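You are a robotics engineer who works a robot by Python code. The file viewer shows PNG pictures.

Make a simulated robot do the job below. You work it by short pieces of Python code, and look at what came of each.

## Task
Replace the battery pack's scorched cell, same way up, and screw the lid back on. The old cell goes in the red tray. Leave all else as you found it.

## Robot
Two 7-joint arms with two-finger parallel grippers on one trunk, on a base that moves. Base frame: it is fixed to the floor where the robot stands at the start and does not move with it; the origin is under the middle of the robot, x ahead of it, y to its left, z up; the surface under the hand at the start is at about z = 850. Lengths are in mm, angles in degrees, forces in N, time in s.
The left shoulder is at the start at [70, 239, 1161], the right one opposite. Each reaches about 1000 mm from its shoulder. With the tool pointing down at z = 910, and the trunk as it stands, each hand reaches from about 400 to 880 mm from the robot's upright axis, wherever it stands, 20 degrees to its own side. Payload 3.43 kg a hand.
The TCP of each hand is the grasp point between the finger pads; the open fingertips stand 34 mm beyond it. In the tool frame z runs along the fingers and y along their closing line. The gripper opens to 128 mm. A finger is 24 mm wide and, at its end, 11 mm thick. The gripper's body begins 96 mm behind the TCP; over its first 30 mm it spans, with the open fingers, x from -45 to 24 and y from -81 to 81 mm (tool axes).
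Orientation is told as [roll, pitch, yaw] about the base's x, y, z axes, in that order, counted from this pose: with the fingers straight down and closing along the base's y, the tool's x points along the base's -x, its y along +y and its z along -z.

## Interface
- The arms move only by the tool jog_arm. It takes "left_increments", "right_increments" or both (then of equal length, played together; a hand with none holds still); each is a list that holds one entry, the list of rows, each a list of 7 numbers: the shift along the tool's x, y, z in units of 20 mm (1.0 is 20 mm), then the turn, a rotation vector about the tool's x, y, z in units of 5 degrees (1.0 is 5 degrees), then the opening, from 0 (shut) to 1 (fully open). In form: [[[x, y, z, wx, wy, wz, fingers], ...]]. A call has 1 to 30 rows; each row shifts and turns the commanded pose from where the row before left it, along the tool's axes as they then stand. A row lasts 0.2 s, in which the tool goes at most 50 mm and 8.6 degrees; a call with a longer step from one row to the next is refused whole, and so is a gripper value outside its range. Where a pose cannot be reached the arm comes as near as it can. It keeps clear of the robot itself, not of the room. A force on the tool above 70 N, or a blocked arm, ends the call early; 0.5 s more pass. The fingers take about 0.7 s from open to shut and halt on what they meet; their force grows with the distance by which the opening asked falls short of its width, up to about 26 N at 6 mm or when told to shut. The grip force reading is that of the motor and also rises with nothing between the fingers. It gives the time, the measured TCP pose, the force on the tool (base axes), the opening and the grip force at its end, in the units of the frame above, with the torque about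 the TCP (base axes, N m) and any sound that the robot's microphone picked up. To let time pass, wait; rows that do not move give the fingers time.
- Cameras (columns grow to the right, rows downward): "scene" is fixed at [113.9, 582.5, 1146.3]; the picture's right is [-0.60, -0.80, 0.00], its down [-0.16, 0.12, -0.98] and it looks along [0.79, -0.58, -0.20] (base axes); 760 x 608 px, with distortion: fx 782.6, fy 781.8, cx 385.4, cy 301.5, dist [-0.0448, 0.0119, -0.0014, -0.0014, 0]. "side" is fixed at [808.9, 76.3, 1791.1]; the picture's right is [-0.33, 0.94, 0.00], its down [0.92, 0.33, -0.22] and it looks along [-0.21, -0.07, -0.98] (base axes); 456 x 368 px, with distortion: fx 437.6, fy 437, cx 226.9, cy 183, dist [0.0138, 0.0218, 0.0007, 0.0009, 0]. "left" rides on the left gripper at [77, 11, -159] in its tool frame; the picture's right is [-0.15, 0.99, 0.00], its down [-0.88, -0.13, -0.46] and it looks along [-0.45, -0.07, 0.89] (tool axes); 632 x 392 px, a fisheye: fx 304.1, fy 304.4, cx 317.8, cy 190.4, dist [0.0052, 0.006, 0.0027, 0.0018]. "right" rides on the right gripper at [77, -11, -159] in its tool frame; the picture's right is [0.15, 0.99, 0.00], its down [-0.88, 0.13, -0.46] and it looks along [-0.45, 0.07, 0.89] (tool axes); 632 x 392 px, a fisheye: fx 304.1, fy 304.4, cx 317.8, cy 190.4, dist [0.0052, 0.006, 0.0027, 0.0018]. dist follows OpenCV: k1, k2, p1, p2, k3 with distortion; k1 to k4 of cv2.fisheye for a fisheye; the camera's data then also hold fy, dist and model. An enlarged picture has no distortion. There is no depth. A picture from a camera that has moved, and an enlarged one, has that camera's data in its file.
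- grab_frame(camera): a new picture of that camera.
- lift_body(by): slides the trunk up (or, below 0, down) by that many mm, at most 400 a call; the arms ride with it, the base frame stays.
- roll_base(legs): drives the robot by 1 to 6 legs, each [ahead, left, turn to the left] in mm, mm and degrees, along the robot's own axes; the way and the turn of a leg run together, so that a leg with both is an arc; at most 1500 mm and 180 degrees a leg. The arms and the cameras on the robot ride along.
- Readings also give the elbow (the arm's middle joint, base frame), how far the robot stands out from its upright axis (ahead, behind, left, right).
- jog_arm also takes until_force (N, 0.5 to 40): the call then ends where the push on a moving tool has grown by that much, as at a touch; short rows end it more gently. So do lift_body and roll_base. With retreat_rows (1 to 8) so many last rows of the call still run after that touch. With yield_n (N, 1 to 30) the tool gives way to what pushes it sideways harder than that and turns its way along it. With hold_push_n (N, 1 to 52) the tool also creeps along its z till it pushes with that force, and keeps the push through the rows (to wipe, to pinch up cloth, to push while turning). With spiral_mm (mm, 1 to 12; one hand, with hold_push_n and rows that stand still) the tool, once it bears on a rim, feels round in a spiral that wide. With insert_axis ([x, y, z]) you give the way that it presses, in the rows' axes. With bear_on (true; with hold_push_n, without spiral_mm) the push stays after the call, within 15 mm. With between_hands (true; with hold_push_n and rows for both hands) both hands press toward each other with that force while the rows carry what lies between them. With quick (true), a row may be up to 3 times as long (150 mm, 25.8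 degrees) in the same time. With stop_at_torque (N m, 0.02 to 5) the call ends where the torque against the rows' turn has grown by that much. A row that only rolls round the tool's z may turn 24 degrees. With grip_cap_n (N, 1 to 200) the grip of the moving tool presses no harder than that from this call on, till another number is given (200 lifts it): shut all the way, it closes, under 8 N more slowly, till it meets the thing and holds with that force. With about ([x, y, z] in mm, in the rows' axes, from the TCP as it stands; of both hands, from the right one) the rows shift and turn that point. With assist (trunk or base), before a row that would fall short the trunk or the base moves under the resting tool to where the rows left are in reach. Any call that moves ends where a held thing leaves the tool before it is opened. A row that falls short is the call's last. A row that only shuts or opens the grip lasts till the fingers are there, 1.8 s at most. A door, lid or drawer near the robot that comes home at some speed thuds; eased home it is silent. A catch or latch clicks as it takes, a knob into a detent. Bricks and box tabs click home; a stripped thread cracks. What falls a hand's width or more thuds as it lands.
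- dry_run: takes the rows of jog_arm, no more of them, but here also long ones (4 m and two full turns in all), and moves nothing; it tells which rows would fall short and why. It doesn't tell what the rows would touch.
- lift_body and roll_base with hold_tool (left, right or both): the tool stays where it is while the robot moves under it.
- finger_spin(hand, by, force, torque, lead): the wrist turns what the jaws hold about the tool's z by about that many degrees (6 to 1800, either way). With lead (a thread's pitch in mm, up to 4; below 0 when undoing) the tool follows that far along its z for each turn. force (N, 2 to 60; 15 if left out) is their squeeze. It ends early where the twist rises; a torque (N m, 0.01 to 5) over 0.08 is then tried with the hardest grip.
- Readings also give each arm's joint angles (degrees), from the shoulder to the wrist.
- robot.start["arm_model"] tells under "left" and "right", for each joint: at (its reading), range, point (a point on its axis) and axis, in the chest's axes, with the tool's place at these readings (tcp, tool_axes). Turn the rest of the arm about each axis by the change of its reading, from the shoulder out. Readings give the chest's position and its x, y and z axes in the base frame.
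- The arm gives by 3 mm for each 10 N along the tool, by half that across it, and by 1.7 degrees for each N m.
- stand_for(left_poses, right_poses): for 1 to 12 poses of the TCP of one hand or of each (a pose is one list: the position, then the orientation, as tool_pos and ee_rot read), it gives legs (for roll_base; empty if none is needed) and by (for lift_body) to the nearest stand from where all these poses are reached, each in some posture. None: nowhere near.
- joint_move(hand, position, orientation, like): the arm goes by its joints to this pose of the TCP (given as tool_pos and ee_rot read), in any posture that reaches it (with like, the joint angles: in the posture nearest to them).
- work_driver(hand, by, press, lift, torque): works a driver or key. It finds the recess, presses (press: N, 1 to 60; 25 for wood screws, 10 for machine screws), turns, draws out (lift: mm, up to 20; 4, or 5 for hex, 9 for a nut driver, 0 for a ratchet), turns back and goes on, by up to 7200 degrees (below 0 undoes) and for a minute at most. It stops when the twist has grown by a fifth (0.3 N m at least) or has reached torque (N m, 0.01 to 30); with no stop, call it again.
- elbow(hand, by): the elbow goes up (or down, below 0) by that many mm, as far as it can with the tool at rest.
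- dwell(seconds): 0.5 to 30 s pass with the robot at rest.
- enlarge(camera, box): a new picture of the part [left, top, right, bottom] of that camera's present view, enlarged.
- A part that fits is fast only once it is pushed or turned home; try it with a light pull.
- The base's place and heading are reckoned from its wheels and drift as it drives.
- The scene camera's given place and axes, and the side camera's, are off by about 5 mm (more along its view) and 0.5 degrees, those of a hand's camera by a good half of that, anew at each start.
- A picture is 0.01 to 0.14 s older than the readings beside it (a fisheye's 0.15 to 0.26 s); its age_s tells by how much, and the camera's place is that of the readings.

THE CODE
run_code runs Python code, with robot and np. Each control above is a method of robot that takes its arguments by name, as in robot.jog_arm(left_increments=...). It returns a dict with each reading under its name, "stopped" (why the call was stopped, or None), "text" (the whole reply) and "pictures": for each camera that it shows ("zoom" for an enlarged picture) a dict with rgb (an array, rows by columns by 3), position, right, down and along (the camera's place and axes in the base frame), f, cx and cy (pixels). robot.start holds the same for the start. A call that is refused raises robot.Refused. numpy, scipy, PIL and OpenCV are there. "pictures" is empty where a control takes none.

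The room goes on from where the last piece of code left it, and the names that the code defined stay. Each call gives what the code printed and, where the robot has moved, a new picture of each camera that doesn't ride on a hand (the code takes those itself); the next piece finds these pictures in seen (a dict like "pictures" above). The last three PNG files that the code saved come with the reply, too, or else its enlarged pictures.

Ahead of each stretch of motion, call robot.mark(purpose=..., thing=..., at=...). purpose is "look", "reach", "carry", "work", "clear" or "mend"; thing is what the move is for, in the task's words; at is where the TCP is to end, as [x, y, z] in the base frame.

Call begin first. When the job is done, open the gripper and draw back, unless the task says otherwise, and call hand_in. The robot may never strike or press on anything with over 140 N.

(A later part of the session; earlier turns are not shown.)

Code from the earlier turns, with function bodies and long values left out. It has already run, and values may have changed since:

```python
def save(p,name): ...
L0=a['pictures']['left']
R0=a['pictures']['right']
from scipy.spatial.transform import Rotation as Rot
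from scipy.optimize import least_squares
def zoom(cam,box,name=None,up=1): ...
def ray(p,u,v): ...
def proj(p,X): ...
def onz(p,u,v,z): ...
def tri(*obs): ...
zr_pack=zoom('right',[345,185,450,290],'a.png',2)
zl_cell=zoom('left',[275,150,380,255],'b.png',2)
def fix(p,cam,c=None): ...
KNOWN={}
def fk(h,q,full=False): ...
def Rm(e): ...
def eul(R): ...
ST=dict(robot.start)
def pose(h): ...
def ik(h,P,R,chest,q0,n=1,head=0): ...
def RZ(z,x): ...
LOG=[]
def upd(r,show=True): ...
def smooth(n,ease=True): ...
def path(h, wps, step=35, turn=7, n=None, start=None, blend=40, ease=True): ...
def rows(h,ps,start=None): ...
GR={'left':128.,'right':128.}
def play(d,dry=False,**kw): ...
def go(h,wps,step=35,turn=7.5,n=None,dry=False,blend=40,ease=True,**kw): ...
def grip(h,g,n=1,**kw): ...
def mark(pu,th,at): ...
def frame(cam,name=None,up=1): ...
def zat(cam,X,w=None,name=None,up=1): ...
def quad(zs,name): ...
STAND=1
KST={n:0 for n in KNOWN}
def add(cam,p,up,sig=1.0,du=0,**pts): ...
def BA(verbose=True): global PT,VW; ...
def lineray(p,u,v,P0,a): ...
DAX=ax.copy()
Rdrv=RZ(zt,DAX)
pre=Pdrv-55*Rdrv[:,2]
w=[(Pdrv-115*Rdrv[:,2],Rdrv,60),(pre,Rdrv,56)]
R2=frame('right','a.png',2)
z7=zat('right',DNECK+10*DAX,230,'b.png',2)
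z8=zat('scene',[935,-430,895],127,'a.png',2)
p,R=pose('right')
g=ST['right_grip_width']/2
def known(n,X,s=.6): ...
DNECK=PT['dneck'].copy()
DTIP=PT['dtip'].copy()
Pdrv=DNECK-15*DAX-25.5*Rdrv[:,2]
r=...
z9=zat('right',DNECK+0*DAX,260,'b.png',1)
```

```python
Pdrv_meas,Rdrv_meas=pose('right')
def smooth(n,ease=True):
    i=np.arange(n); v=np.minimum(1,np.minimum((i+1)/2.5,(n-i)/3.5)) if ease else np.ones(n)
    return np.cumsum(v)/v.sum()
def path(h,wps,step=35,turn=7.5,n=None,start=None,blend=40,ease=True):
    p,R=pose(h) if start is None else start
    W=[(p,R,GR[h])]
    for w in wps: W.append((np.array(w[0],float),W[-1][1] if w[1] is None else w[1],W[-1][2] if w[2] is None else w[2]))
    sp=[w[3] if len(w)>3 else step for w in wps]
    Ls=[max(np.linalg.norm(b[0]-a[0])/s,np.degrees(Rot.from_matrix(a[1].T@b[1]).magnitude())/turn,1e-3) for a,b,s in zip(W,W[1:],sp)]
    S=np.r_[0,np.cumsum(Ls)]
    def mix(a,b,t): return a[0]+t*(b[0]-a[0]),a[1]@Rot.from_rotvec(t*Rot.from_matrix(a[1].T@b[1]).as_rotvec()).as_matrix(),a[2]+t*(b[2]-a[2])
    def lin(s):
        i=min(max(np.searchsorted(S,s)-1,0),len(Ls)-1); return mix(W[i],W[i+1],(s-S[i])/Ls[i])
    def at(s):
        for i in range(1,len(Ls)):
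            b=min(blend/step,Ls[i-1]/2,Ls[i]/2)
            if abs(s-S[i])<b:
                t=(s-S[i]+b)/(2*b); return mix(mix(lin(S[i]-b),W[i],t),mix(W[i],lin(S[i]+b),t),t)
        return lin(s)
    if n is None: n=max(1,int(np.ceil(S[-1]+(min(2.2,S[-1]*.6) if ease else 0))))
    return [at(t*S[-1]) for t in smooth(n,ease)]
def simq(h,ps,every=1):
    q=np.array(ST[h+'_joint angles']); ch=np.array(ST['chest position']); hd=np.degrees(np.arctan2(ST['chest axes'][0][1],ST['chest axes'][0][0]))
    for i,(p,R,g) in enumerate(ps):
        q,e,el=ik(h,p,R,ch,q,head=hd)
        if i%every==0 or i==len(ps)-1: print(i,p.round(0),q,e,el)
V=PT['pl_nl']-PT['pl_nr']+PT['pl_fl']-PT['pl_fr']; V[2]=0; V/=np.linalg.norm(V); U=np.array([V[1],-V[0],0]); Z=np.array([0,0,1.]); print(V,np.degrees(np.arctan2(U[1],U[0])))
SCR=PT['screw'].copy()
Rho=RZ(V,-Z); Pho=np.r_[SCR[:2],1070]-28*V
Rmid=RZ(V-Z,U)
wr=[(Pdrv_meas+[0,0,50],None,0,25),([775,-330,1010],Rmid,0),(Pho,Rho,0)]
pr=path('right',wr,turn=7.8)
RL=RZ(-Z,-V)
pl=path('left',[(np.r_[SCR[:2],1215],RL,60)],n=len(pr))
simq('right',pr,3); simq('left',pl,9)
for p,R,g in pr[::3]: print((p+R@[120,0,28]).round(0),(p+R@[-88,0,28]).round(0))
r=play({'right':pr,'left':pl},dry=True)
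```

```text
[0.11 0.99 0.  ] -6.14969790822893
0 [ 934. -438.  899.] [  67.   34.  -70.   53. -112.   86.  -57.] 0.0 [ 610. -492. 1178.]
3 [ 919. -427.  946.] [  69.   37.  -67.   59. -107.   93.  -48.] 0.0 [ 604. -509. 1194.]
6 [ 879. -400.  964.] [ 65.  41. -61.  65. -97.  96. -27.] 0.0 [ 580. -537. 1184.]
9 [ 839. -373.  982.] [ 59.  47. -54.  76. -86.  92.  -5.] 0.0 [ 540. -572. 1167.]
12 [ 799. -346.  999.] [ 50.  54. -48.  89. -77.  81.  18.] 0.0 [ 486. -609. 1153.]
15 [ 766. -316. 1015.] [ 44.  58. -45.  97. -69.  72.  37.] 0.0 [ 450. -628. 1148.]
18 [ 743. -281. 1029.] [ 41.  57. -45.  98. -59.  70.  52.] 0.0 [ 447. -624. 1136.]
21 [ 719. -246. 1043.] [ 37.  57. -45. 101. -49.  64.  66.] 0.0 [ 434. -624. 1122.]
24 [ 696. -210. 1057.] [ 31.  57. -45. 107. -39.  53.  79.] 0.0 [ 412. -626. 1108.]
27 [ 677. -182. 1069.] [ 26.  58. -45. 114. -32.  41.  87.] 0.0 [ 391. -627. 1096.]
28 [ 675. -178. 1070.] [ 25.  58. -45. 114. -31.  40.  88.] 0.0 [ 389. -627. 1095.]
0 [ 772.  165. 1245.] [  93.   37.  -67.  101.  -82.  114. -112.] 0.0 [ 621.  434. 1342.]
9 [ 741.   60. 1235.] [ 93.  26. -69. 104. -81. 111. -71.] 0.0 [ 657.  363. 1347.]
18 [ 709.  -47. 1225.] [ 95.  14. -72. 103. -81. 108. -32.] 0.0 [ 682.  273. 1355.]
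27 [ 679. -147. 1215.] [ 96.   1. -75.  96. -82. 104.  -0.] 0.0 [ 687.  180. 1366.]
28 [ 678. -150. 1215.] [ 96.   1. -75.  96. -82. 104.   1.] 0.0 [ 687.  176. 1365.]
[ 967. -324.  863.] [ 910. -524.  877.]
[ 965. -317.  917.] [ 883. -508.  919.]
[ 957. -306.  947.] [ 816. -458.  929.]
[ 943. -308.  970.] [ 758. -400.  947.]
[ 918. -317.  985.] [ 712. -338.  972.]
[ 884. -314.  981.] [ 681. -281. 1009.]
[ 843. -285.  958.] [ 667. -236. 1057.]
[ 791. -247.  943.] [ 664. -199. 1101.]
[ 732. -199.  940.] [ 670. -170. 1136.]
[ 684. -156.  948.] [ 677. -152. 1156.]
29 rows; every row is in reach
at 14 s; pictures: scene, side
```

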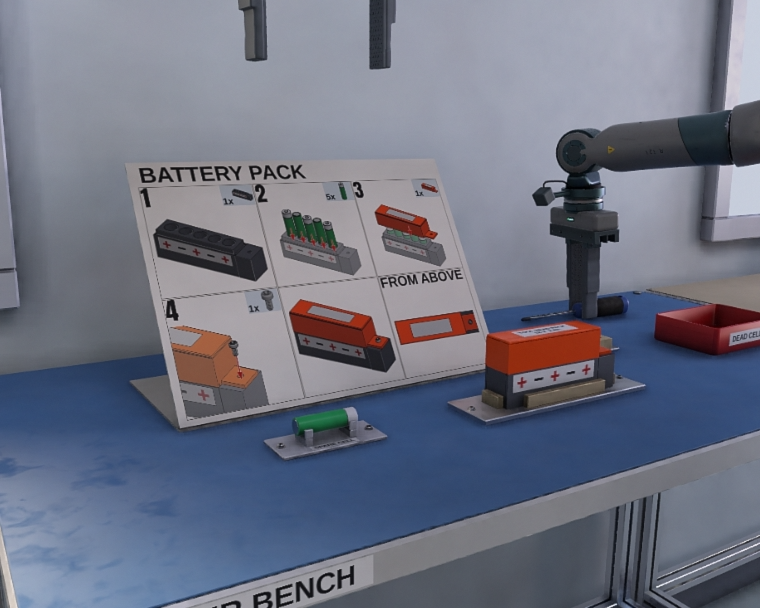

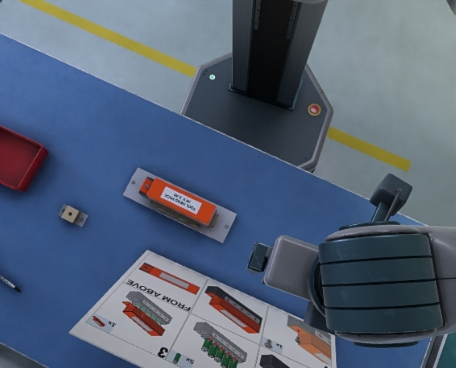

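```python
Pho=np.r_[SCR[:2],1078]-28*V
wr=[(Pdrv_meas+[0,0,50],None,0,22),([775,-330,1020],Rmid,0),(Pho,Rho,0)]
pr=path('right',wr,turn=7.8)
pl=path('left',[(np.r_[SCR[:2],1222],RL,60)],n=len(pr))
mark('carry','screwdriver',Pho)
r=play({'right':pr,'left':pl}); print(Pho,eul(Rho))
L3=frame('left'); R3=frame('right'); quad([L3,R3],'a.png')
z11=zat('scene',np.r_[SCR[:2],1075],280,'b.png',2)
```

```text
stopped: None clock 20.8
  > left joints allow a turn about the tool's z of: [170.0, -210.0]
  > right joints allow a turn about the tool's z of: [150.0, -300.0]
  left [ 675.3 -149.  1223. ] [ 0.   0.  83.6] [0.3 0.7 0. ] [-0.03 -0.01  0.03] 60.5 0.0 [109.2   2.8 -88.6  97.4 -71.   89.7  -1.6]
  right [ 673.2 -178.3 1076. ] [-171.8  -89.8 -104.1] [ 0.4  0.4 -1.5] [-0.01  0.    0.04] 26.4 26.2 [ 24.9  58.  -44.3 115.8 -31.9  39.4  89.2]
solution.py:74: UserWarning: Gimbal lock detected. Setting third angle to zero since it is not possible to uniquely determine all angles.
[ 674.95 -178.29 1078.  ] [ 83.85 -90.     0.  ]
at 21 s; pictures: scene, side, a.png, b.png
```

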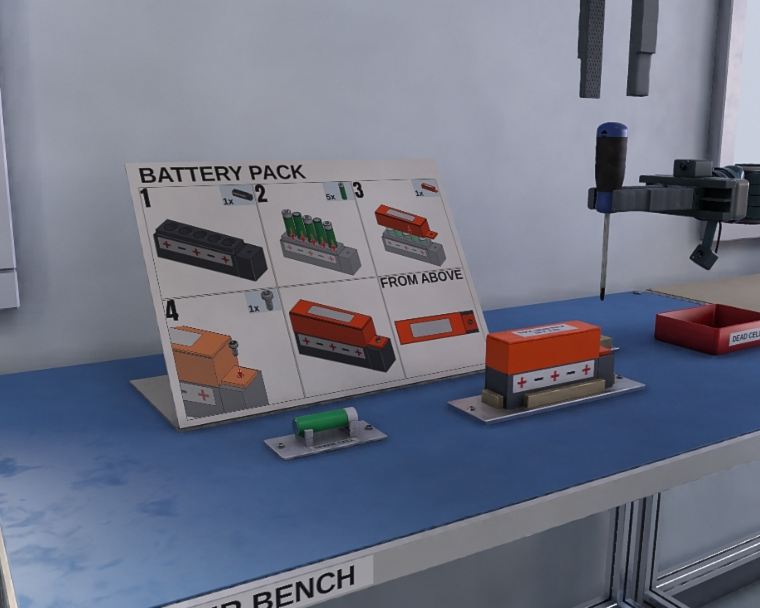

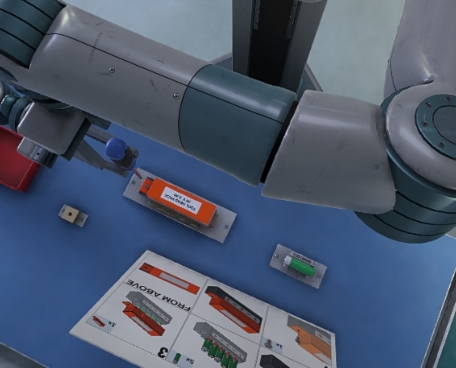

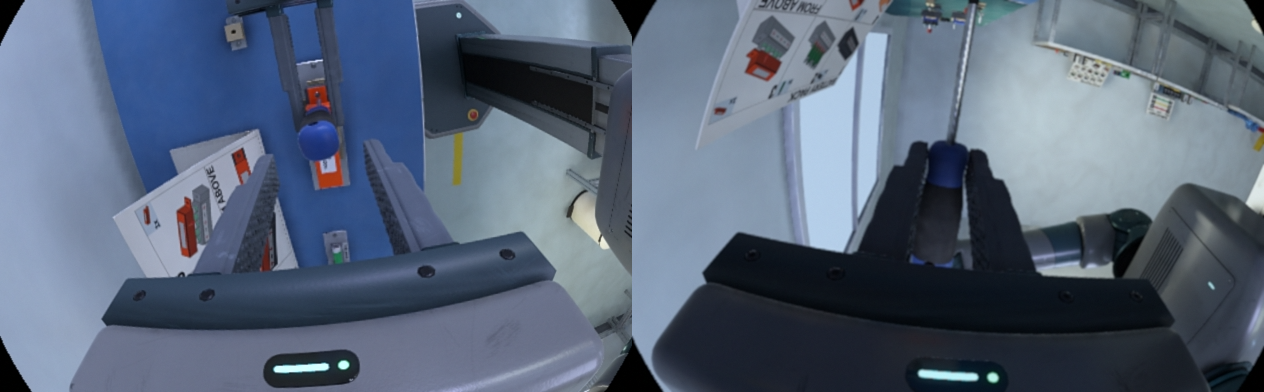

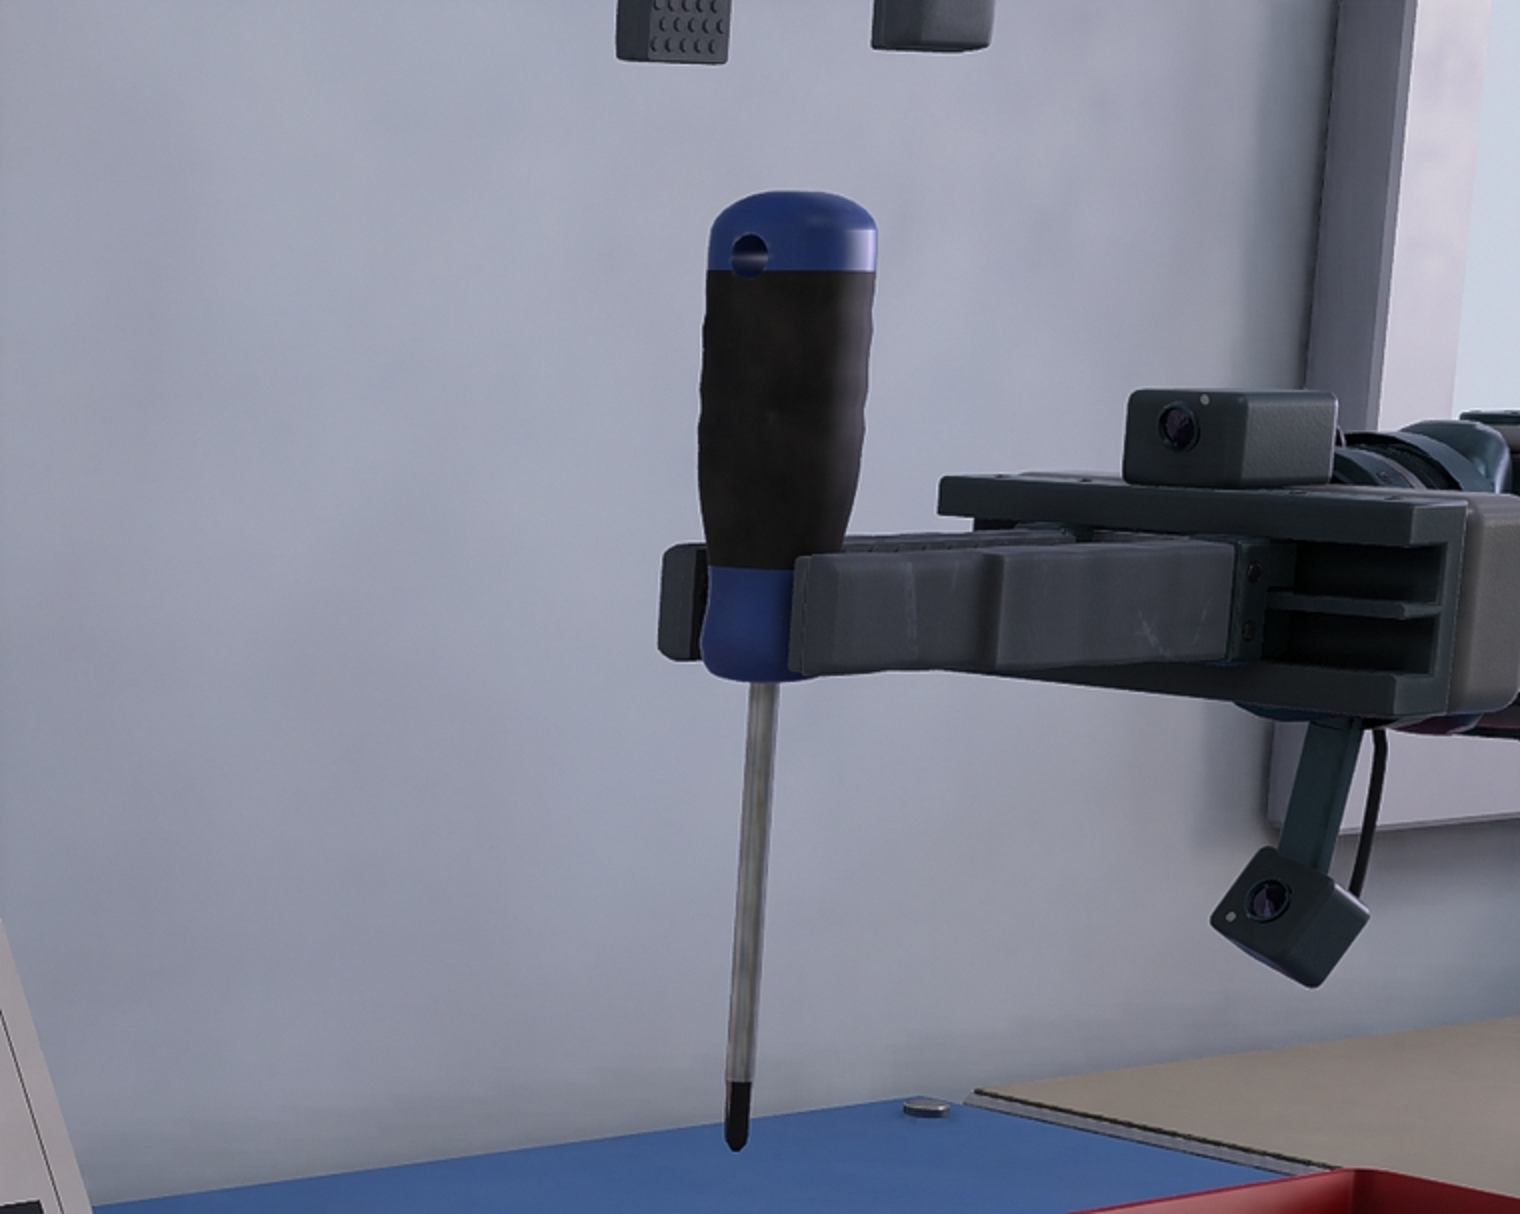

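```python
import warnings; warnings.filterwarnings('ignore')
z12=zat('side',np.r_[SCR[:2],1040],76,'a.png',3)
z13=zat('left',np.r_[SCR[:2],1040],120,'b.png',2)
z14=zat('right',np.r_[SCR[:2],1050],260,'c.png',2)
p,R=pose('left'); g=ST['left_grip_width']/2
print(proj(fix(z11,'scene'),np.array([p+R@[sx*11.7,sy*(g+.3),34] for sx in(1,-1) for sy in(1,-1)]))*2+.5)
p,R=pose('right'); g=ST['right_grip_width']/2
FR=np.array([p+R@[sx*11.7,sy*(g+.3),34] for sx in(1,-1) for sy in(1,-1)])
print(proj(fix(z11,'scene'),FR)*2+.5)
T=lambda X:p+R@Rdrv_meas.T@(X-Pdrv_meas)
pp=np.array([T(DTIP),T(DNECK),T(DNECK-104*DAX)]); print(pp)
print(proj(fix(z11,'scene'),pp)*2+.5,proj(fix(z12,'side'),pp)*3+1,proj(fix(z13,'left'),pp)*2+.5,proj(fix(z14,'right'),pp)*2+.5,sep='\n')
```

```text
[[950.78  53.91]
 [728.3   64.88]
 [868.15  50.49]
 [647.6   61.79]]
[[785.12 668.29]
 [690.71 657.5 ]
 [792.91 555.89]
 [697.78 547.9 ]]
[[ 678.58 -150.96  956.91]
 [ 678.2  -151.03 1059.73]
 [ 677.71 -151.01 1163.73]]
[[ 717.95 1152.21]
 [ 749.98  682.65]
 [ 784.12  183.75]]
[[837.65 755.76]
 [625.65 506.37]
 [346.45 175.32]]
[[ 621.17  545.04]
 [ 626.46  714.4 ]
 [ 637.7  1023.97]]
[[ 738.83  -65.82]
 [ 618.78  753.65]
 [ 546.33 1251.98]]
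at 21 s; pictures: a.png, b.png, c.png
```

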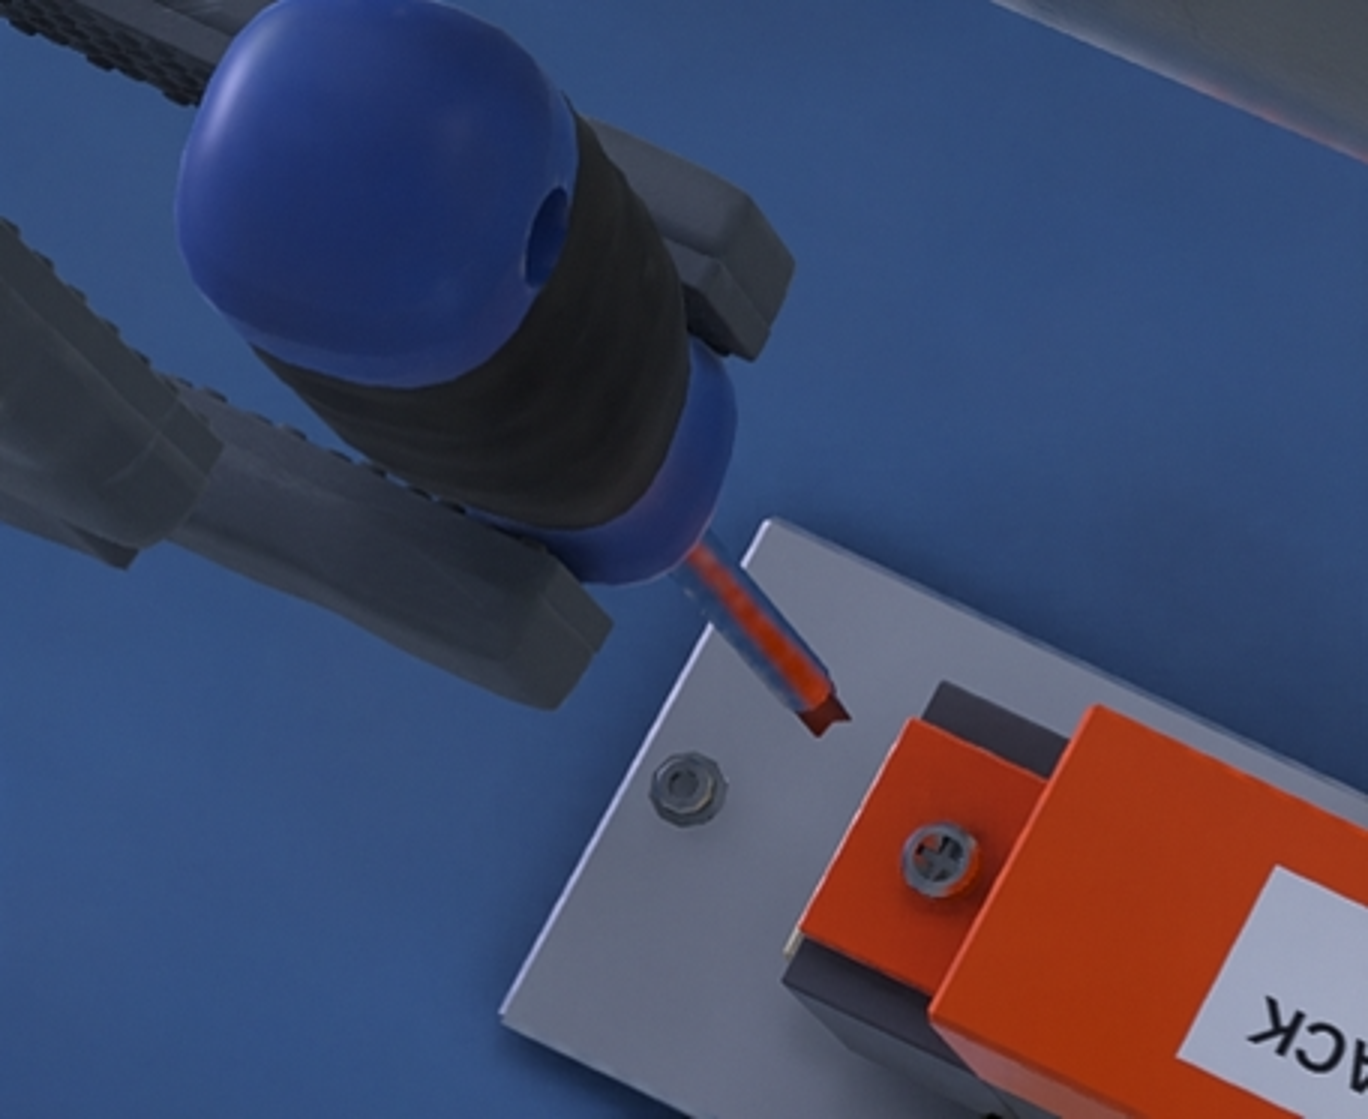

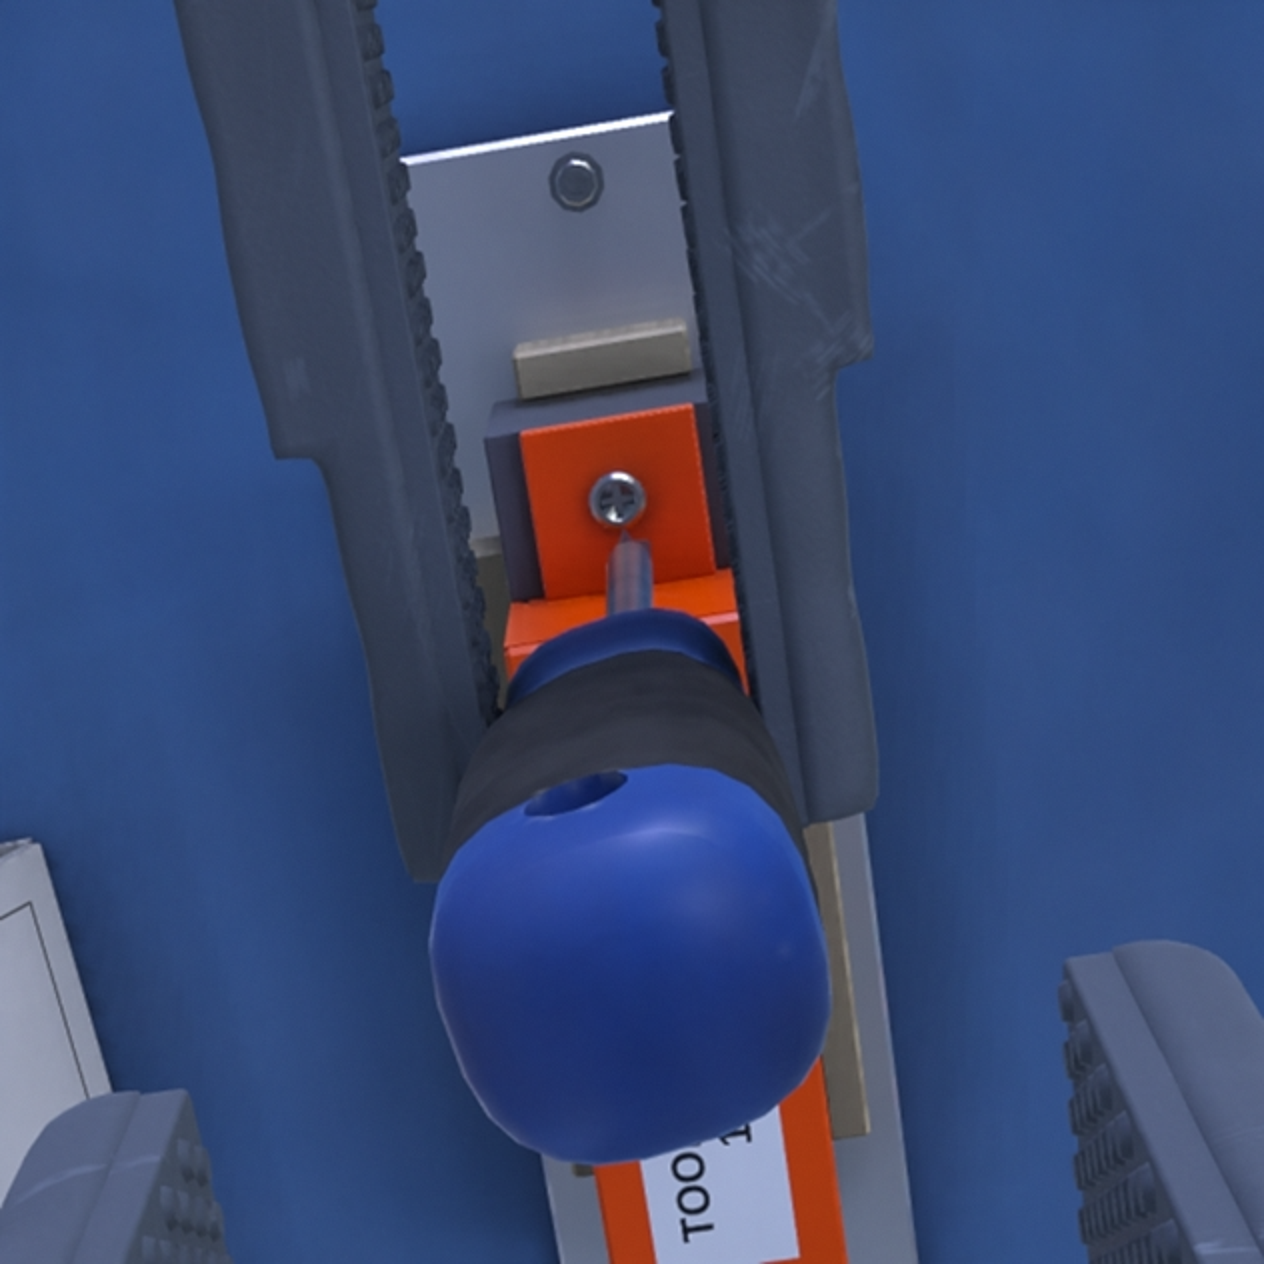

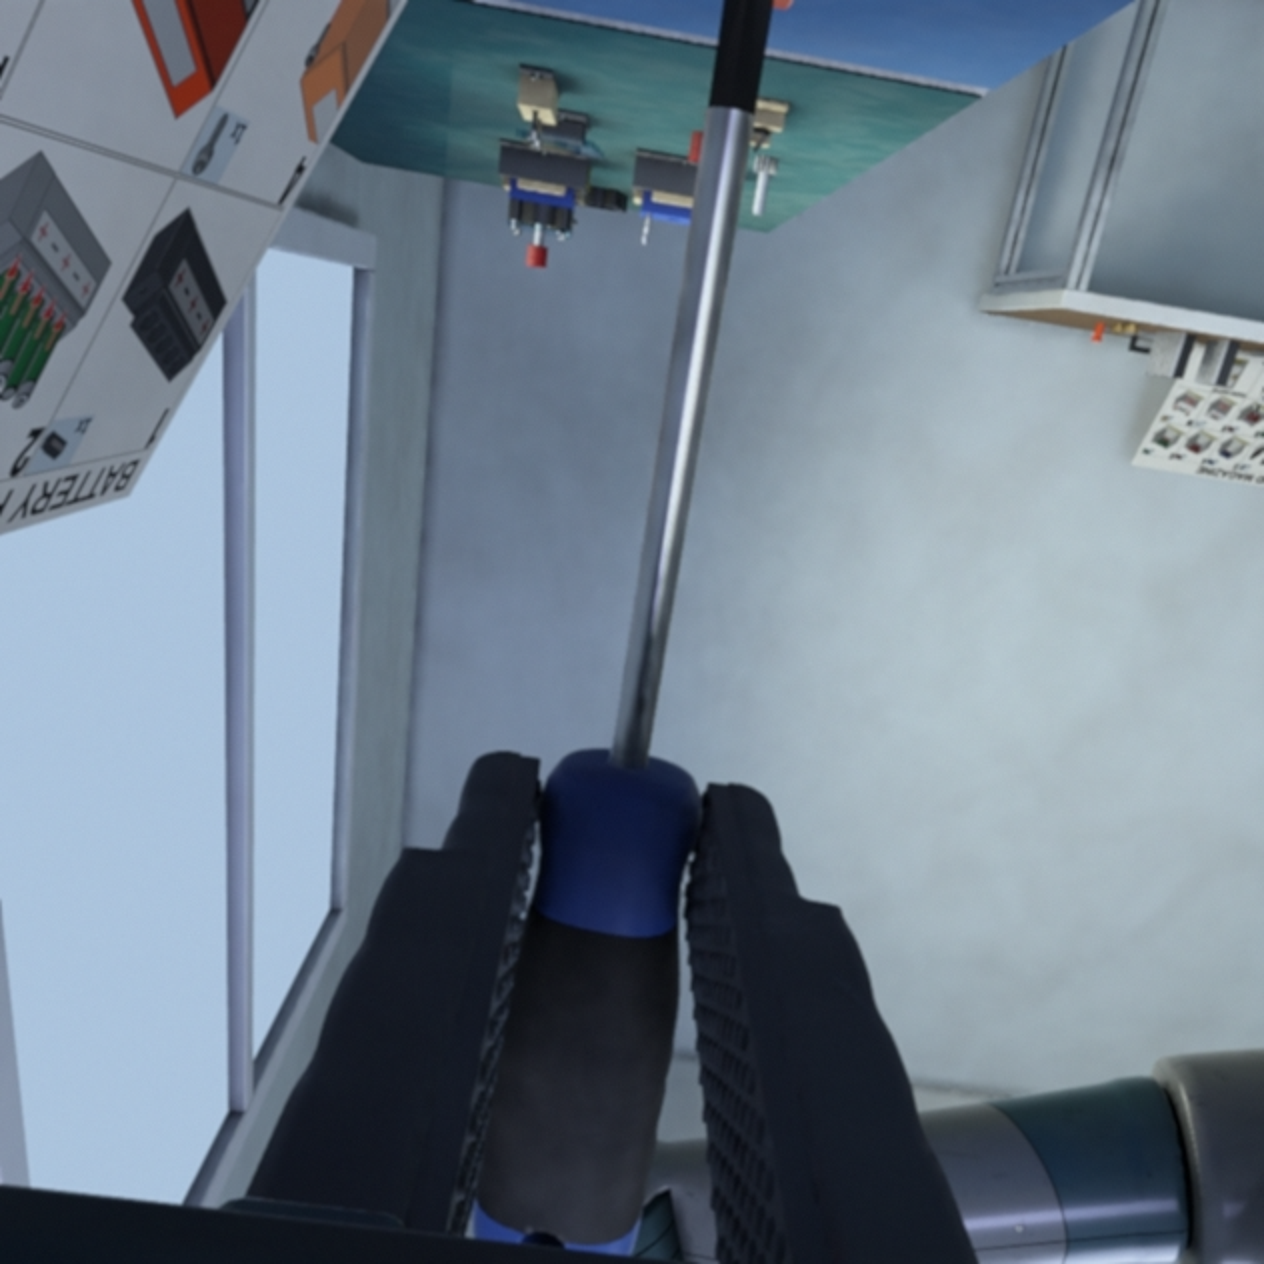

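```python
add('left',z13,2,1,screw=(617,498),boltR=(576,183))
add('side',z12,3,.7,screw=(939,859),boltR=(682,784),lab_nr=(1277,866),lab_fr=(1177,1057))
p,R=pose('left'); g=ST['left_grip_width']/2
known('k4',p+R@[11.7,-g-.3,34]); known('k5',p+R@[-11.7,g+.3,34]); known('k6',FR[0]); known('k7',FR[2])
add('scene',z11,2,1,k4=(728,64),k5=(871,49),k6=(787,669),k7=(795,556))
BA(['screw','hole','k4','k5','k6','k7'])
for k,v in VW.items(): print(k[0],v)
def fitline(obs,P0,a0):
    e1=np.cross(a0,[1,0,0.]) if abs(a0[0])<.9 else np.cross(a0,[0,1.,0]); e1/=np.linalg.norm(e1); e2=np.cross(a0,e1)
    def mk(x):
        a=a0+x[2]*e1+x[3]*e2; return P0+x[0]*e1+x[1]*e2,a/np.linalg.norm(a)
    f=lambda x:[lineray(p,u,v,*mk(x))[1] for p,u,v in obs]
    s=least_squares(f,np.zeros(4)); P,a=mk(s.x)
    print('res',s.fun); print('s',np.array([lineray(p,u,v,P,a)[0] for p,u,v in obs]))
    return P,a
def ob(cam,z,up,*uvs,du=0): return [(fix(z,cam),(u-du+.5)/up-.5,(v+.5)/up-.5) for u,v in uvs]
o=ob('scene',z11,2,(736,1151),(739.5,1081),(764,685),(791.5,270))+ob('right',z14,2,(731,109),(629,767),(557.5,1212))+ob('left',z13,2,(629,600),(630.5,965))+ob('side',z12,3,(815,700),(688,553),(409,220))
Pd,ad=fitline(o,pp[1],-Z); print(Pd,np.degrees(ad))
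```

```text
rms 0.6209973635674654
{'scene': array([ 0.43,  0.72, -4.22, -0.49,  0.08, -0.3 ]), 'side': array([ 0.98, -3.06,  5.88,  0.1 , -0.36,  0.22]), 'left': array([-4.86,  0.67, -1.02, -0.07,  0.12,  0.44]), 'right': array([ 1.77, -0.42,  3.55, -0.21,  0.  ,  0.12])} [[-2.55  1.54  0.02]]
hole [ 783.37 -290.22  869.64] [0.33 0.35 0.5 ]
k4 [ 704.45 -163.95 1189.19] [0.49 0.53 0.38]
k5 [ 646.06 -134.09 1189.24] [0.49 0.54 0.37]
k6 [ 663.21 -143.1  1064.4 ] [0.47 0.53 0.37]
k7 [ 663.17 -143.21 1087.87] [0.48 0.53 0.37]
screw [ 678.26 -150.16  903.77] [0.31 0.36 0.38]
left [-0.21  0.36 -0.39 -0.1  -0.05 -0.04]
right [ 0.16  0.1  -0.14 -0.03  0.04 -0.  ]
right [ 0.07 -0.08  0.16  0.03 -0.01  0.02]
left [-0.02  0.03  0.26 -0.03 -0.    0.02]
right [ 0.01  0.06 -0.13 -0.01  0.    0.  ]
left [ 0.18 -0.24 -0.1   0.13  0.06  0.02]
res [ 0.21  0.04  0.05  0.43  0.23 -0.05  0.14  0.99  1.13  0.41  0.48  1.15]
s [102.01  86.43   0.24 -86.54  85.49  -1.33 -92.21  52.32 -94.95  92.09
  29.22 -82.93]
[ 676.21 -152.71 1059.73] [ -0.2   -0.01 -57.3 ]
at 21 s; pictures: none, as the robot has not moved
```

```python
PLg=np.array([676.4,-152.6,1127.5])
mark('reach','screwdriver',PLg)
r=go('left',[(PLg+[0,0,60],RL,56),(PLg,RL,50)],step=20)
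z15=zat('scene',[676,-152,1125],150,'a.png',2)
z16=zat('left',[676,-152,1090],190,'b.png',2)
p,R=pose('left')
AXL=np.array([p+R@[0,0,s] for s in(-19,34,68,170)])
print(proj(fix(z15,'scene'),AXL)*2+.5,proj(fix(z16,'left'),AXL)*2+.5,sep='\n')
```

```text
stopped: None clock 22.7
  > left joints allow a turn about the tool's z of: [170.0, -200.0]
  left [ 677.  -152.8 1130.1] [ 0.2 -0.3 84.2] [ 0.3 -0.8 -1. ] [-0.01  0.02  0.  ] 50.4 0.1 [102.5   1.9 -95.2 100.2 -78.5  83.4   1.1]
[[ 770.75  389.68]
 [ 739.45  866.34]
 [ 719.76 1166.06]
 [ 662.49 2037.98]]
[[626.94 908.99]
 [614.23 680.32]
 [608.73 581.54]
 [598.33 394.58]]
at 23 s; pictures: scene, side, a.png, b.png
```

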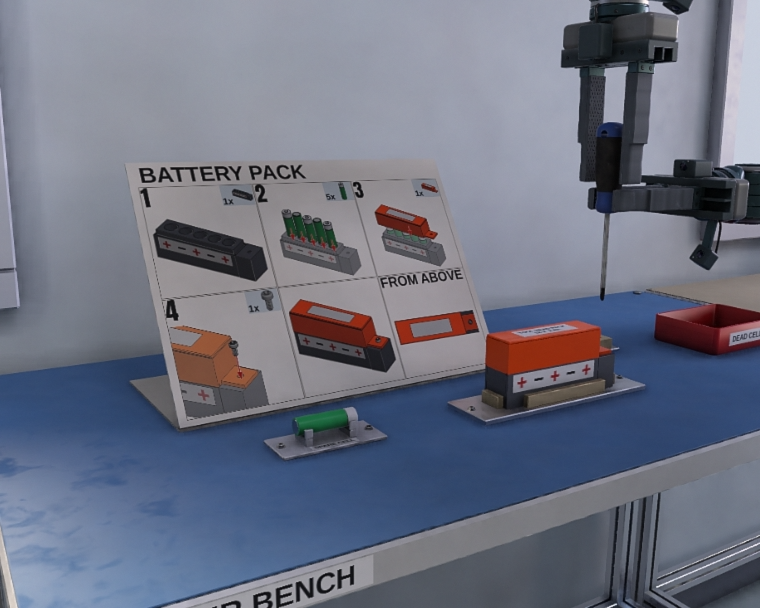

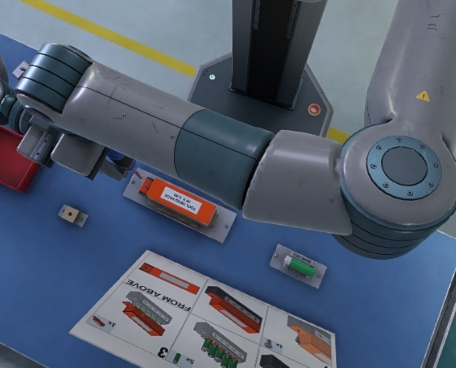

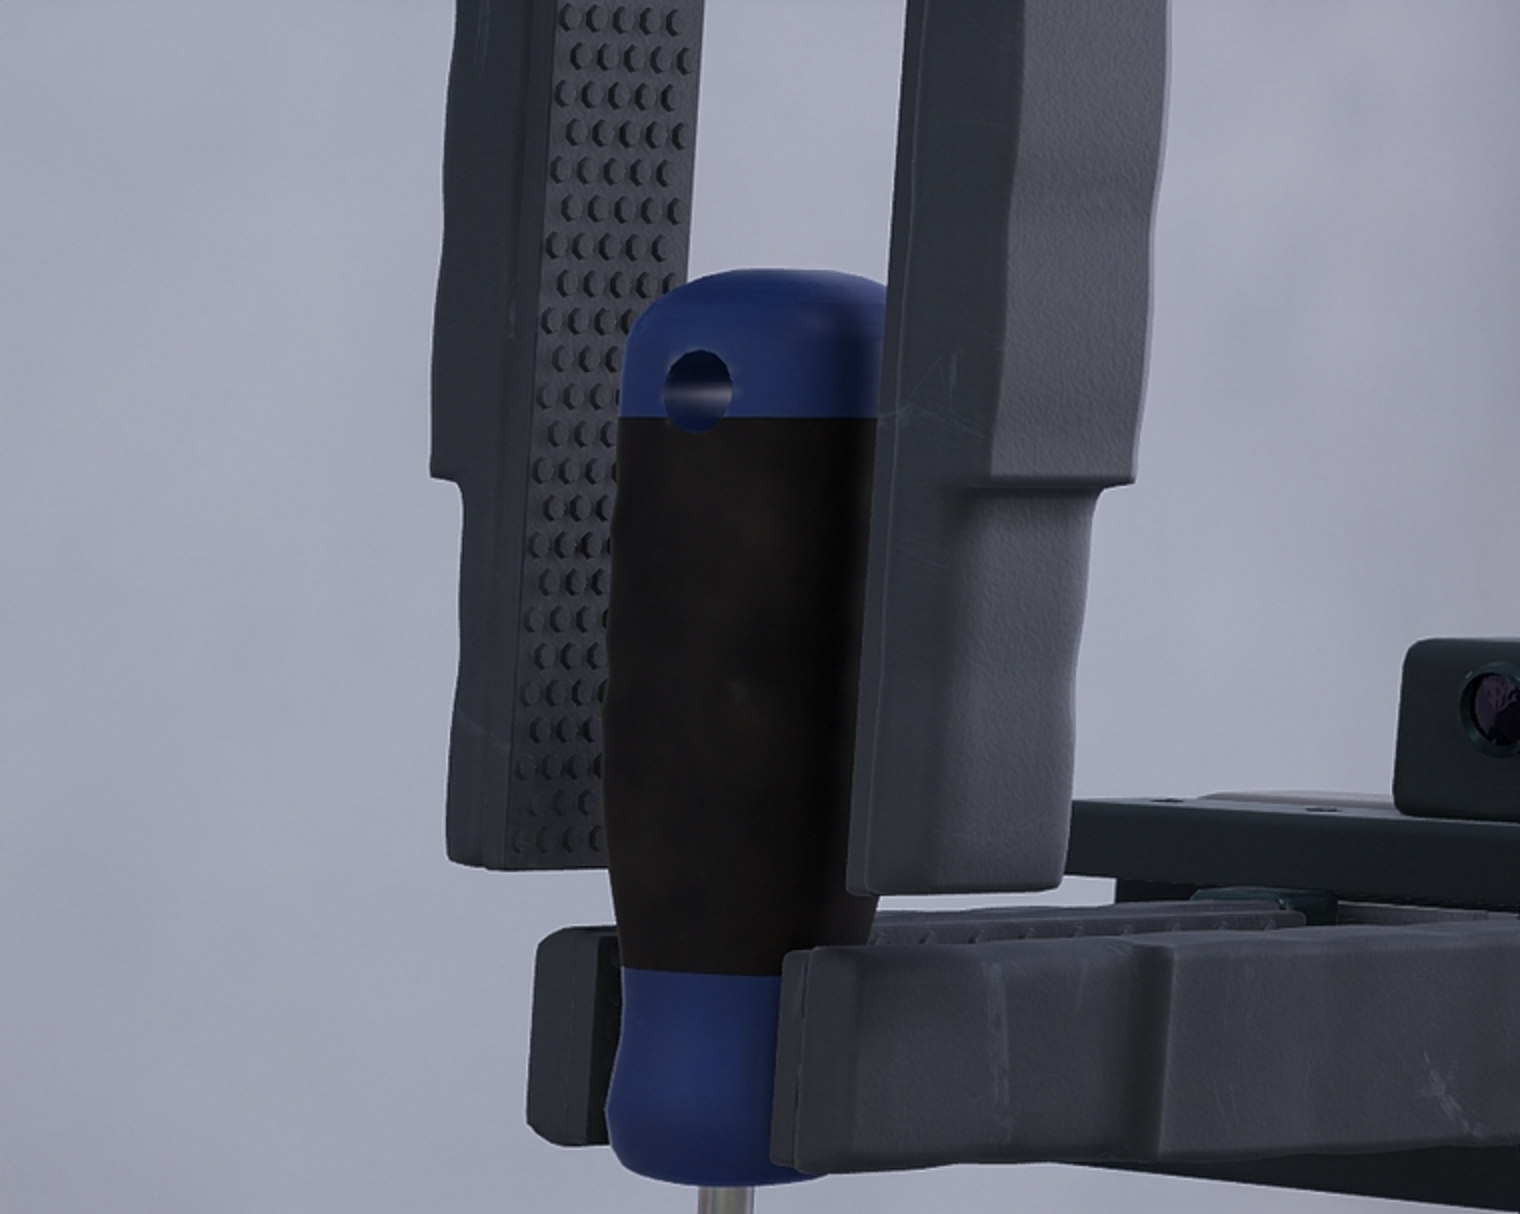

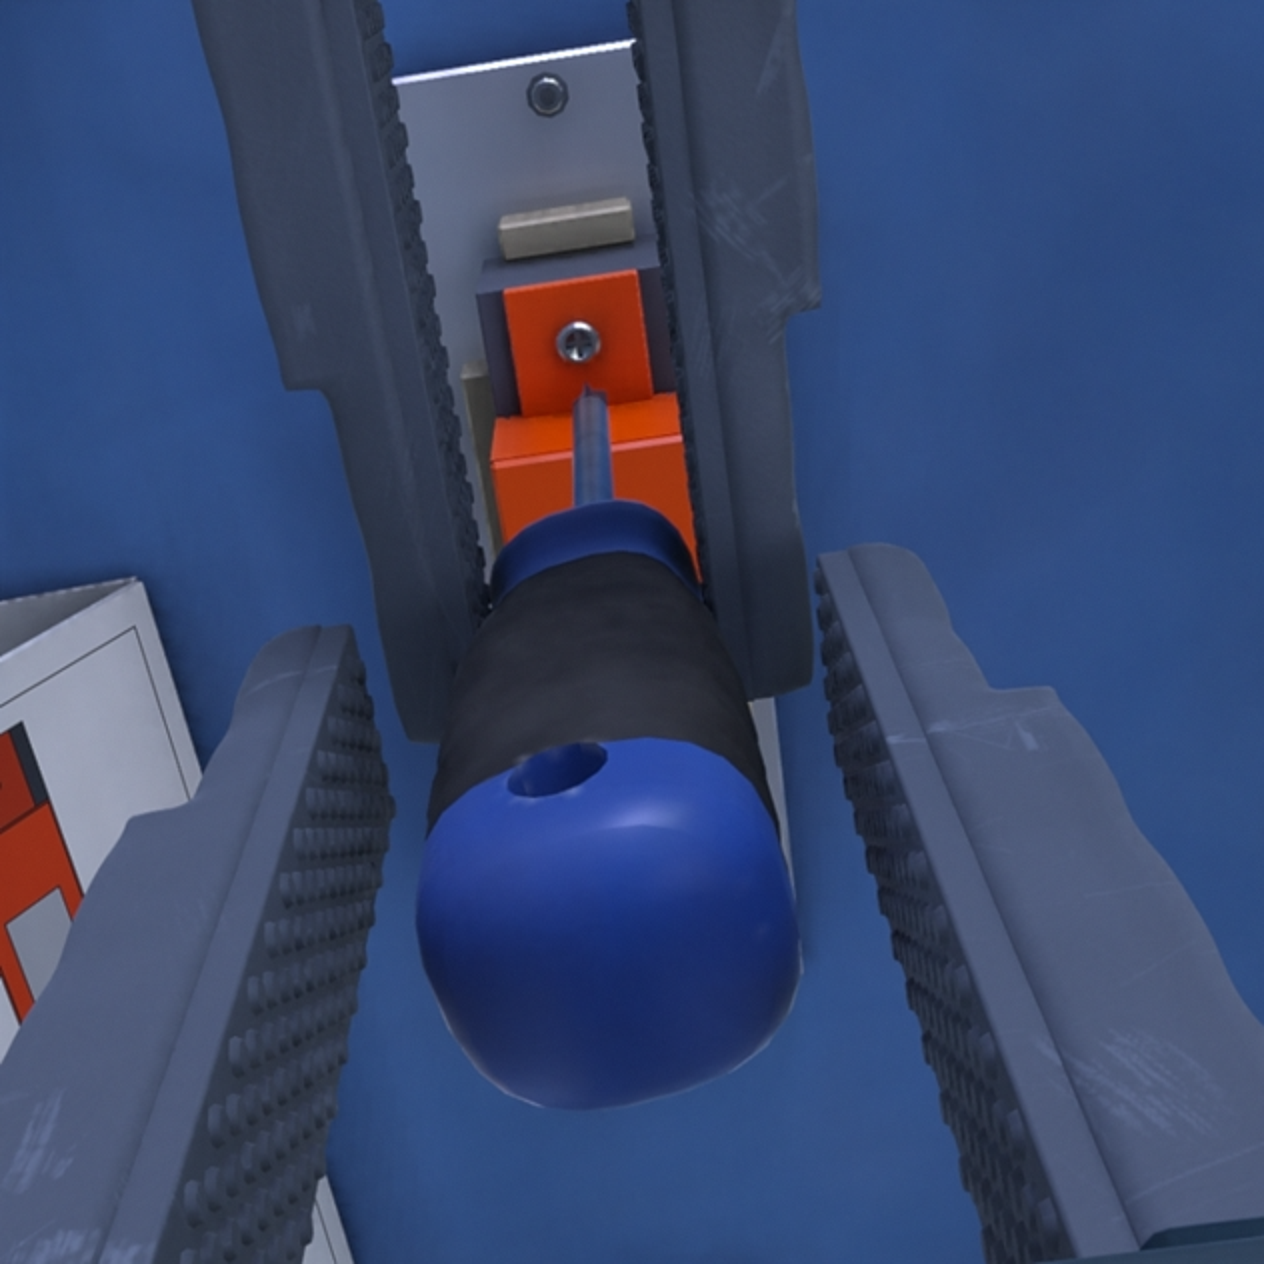

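```python
def camT(p):
    A=np.array([p['right'],p['down'],p['along']],float).T; u,s,vt=np.linalg.svd(A); return np.array(p['position'],float),u@vt
for h,ps in(('left',[L0,zl_cell]),('right',[R0,zr_pack])):
    p0,Rr=np.array(robot.start[h+'_tool_pos']),Rm(robot.start[h+'_ee_rot'])
    for q in ps:
        c,A=camT(q); print(h,Rr.T@(c-p0),(Rr.T@A).T.round(4).tolist())
for h in('left','right'):
    p0,Rr=pose(h)
    for i in range(2):
        c,A=camT(frame(h)); print(h,Rr.T@(c-p0),(Rr.T@A).T.round(4).tolist())
print(robot.grab_frame(camera='left').keys())
print(LOG[-1])
```

```text
left [  77.18   14.   -157.77] [[-0.1472, 0.9891, 0.0007], [-0.8807, -0.1307, -0.4553], [-0.4503, -0.0676, 0.8903]]
left [  77.18   14.   -157.77] [[-0.1472, 0.9891, 0.0007], [-0.8807, -0.1307, -0.4553], [-0.4503, -0.0676, 0.8903]]
right [  76.58  -11.2  -158.27] [[0.1473, 0.9891, 0.0014], [-0.8804, 0.1317, -0.4556], [-0.4508, 0.0659, 0.8902]]
right [  76.58  -11.2  -158.27] [[0.1473, 0.9891, 0.0014], [-0.8804, 0.1317, -0.4556], [-0.4508, 0.0659, 0.8902]]
left [  76.54   12.09 -157.46] [[-0.1476, 0.989, 0.0007], [-0.8804, -0.1311, -0.4557], [-0.4506, -0.0679, 0.8901]]
left [  76.54   12.09 -157.46] [[-0.1476, 0.989, 0.0007], [-0.8804, -0.1311, -0.4557], [-0.4506, -0.0679, 0.8901]]
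right [  76.86  -12.44 -158.44] [[0.1464, 0.9892, -0.0035], [-0.8801, 0.1287, -0.457], [-0.4517, 0.07, 0.8894]]
right [  76.86  -12.44 -158.44] [[0.1464, 0.9892, -0.0035], [-0.8801, 0.1287, -0.457], [-0.4517, 0.07, 0.8894]]
dict_keys(['stopped', 'text', 'taken', 'pictures'])
clock: 22.7
left_tool_pos: [677.0, -152.8, 1130.1]
left_ee_rot: [0.2, -0.3, 84.2]
left_ft_force: [0.3, -0.8, -1.0]
left_moment: [-0.01, 0.02, 0.0]
left_grip_width: 50.4
left_grip_force: 0.1
left_joint angles: [102.5, 1.9, -95.2, 100.2, -78.5, 83.4, 1.1]
left_elbow: [682.7, 183.7, 1400.6]
right_tool_pos: [673.2, -178.3, 1076.0]
right_ee_rot: [-172.8, -89.8, -103.3]
right_ft_force: [0.3, 0.5, -0.2]
right_moment: [-0.03, -0.01, -0.01]
right_grip_width: 26.4
right_grip_force: 26.6
right_joint angles: [24.9, 58.0, -44.3, 115.8, -31.9, 39.4, 89.2]
right_elbow: [386.9, -628.4, 1093.8]
left joints allow a turn about the tool's z of: [170.0, -200.0]
trunk travel left (down, up): [-790.0, 150.0]
robot x, y, heading: [192.3, -38.5, 0.5]
stands out: [572.0, 299.0, 303.0, 679.0]
chest position: [195.9, -40.8, 1310.1]
chest axes: [[1.0, 0.001, -0.0037], [-0.001, 1.0, 0.0018], [0.0037, -0.0018, 1.0]]
at 23 s; pictures: none, as the robot has not moved
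```

```python
def orth(A):
    u,s,vt=np.linalg.svd(A); return u@vt
MT={'left':(np.array([77,11.45,-158.6]),orth(np.array([[-.1473,.9891,0],[-.8805,-.1311,-.4555],[-.4505,-.0671,.8902]]).T)),
    'right':(np.array([77,-11.45,-158.6]),orth(np.array([[.1473,.9891,0],[-.8805,.1311,-.4555],[-.4505,.0671,.8902]]).T))}
def cpose(h,pic=None):
    c,A=camT(frame(h) if pic is None else pic); R=A@MT[h][1].T; return c-R@MT[h][0],R
for h,pic in(('left',L0),('right',R0)):
    p,R=cpose(h,pic); print(h,p,eul(R))
    for sx,nx in((1,'p'),(-1,'m')):
        for sy,ny in((1,'p'),(-1,'m')):
            KNOWN['f'+h[0]+nx+ny]=(p+R@[12.2*sx,64.3*sy,34],np.array([.2,.2,.2]))
p,R=cpose('right',R2); g=57.9/2; print('R2',p,eul(R),pre,eul(Rdrv))
known('k1',p+R@[11.7,g+.3,34]); known('k2',p+R@[-11.7,g+.3,34]); known('k3',p+R@[11.7,-g-.3,34])
p,R=cpose('right',z9); print('grasp',p,eul(R),Pdrv)
p,R=cpose('left',L3); g=30.2; print('L3',p,eul(R),SCR)
known('k4',p+R@[11.7,-g-.3,34]); known('k5',p+R@[-11.7,g+.3,34])
p,R=cpose('right',R3); g=13.2; print('R3',p,Pho)
known('k6',p+R@[11.7,g+.3,34]); known('k7',p+R@[-11.7,g+.3,34])
p,R=cpose('left',z16); g=25.2; print('now',p,eul(R),PLg)
known('k8',p+R@[-11.7,g+.3,34]); known('k9',p+R@[-11.7,-g-.3,34])
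add('scene',z15,2,1,k8=(845,892),k9=(504,870))
add('left',z16,2,1,screw=(578,342),boltR=(547,95))
BA(['screw','hole'])
for k,v in VW.items(): print(k[0],v)
for n in KNOWN: print(n,PT[n]-KNOWN[n][0])
```

```text
left [ 581.88  208.86 1095.95] [-0.04  0.12  0.01]
right [ 507.48 -300.16 1093.08] [-0.08  0.08 -0.  ]
R2 [ 934.36 -431.93  942.91] [  -0.01   -3.38 -105.51] [ 934.78 -431.73  941.96] [   0.     -3.52 -105.66]
grasp [ 932.35 -437.37  889.43] [   0.09   -3.51 -105.82] [ 932.74 -435.93  887.09]
L3 [ 675.37 -148.32 1223.06] [-0.19 -0.01 83.78] [ 677.95 -150.45  903.65]
R3 [ 673.67 -178.23 1076.36] [ 674.95 -178.29 1078.  ]
now [ 676.54 -152.27 1128.98] [ 0.16 -0.31 84.18] [ 676.4 -152.6 1127.5]
rms 0.7067354148143926
{'scene': array([-0.41,  2.77, -6.95, -0.41,  0.07, -0.37]), 'side': array([ 3.36, -1.87,  4.09,  0.17, -0.44,  0.2 ]), 'left': array([-2.17, -0.2 , -1.1 , -0.1 ,  0.02,  0.34]), 'right': array([ 1.98,  0.02,  3.05, -0.18, -0.04,  0.04])} [[-3.3   1.09  0.  ]]
hole [ 783.54 -290.07  869.3 ] [0.32 0.34 0.5 ]
screw [ 678.02 -149.71  903.11] [0.28 0.32 0.38]
left [-0.3   0.43 -0.28 -0.11 -0.04 -0.04]
right [ 0.41  0.14 -0.13 -0.04  0.07 -0.01]
right [ 0.12 -0.11  0.12  0.03  0.01  0.01]
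left [-0.03  0.1   0.1  -0.02 -0.01  0.02]
right [ 0.24 -0.03 -0.18  0.01  0.03  0.02]
left [-0.07 -0.13 -0.07  0.06 -0.02 -0.01]
left [ 0.12  0.03  0.   -0.01  0.03  0.01]
flpp [0.42 0.25 0.03]
flpm [ 0.13 -0.32  0.14]
flmp [-0.22  0.17 -0.04]
flmm [-0.26 -0.34 -0.  ]
frpp [0.25 0.22 0.16]
frpm [ 0.21 -0.1   0.09]
frmp [-0.31  0.2  -0.04]
frmm [-0.3   0.01 -0.12]
k1 [ 0.01  0.08 -0.31]
k2 [ 0.22  0.26 -0.33]
k3 [-0.21 -0.09 -0.34]
k4 [0.02 0.03 0.25]
k5 [-0.27 -0.17  0.4 ]
k6 [-0.14 -0.06 -0.45]
k7 [-0.14 -0.09 -0.32]
k8 [-0.39 -0.27 -0.23]
k9 [ 0.03  0.05 -0.34]
at 23 s; pictures: none, as the robot has not moved
```

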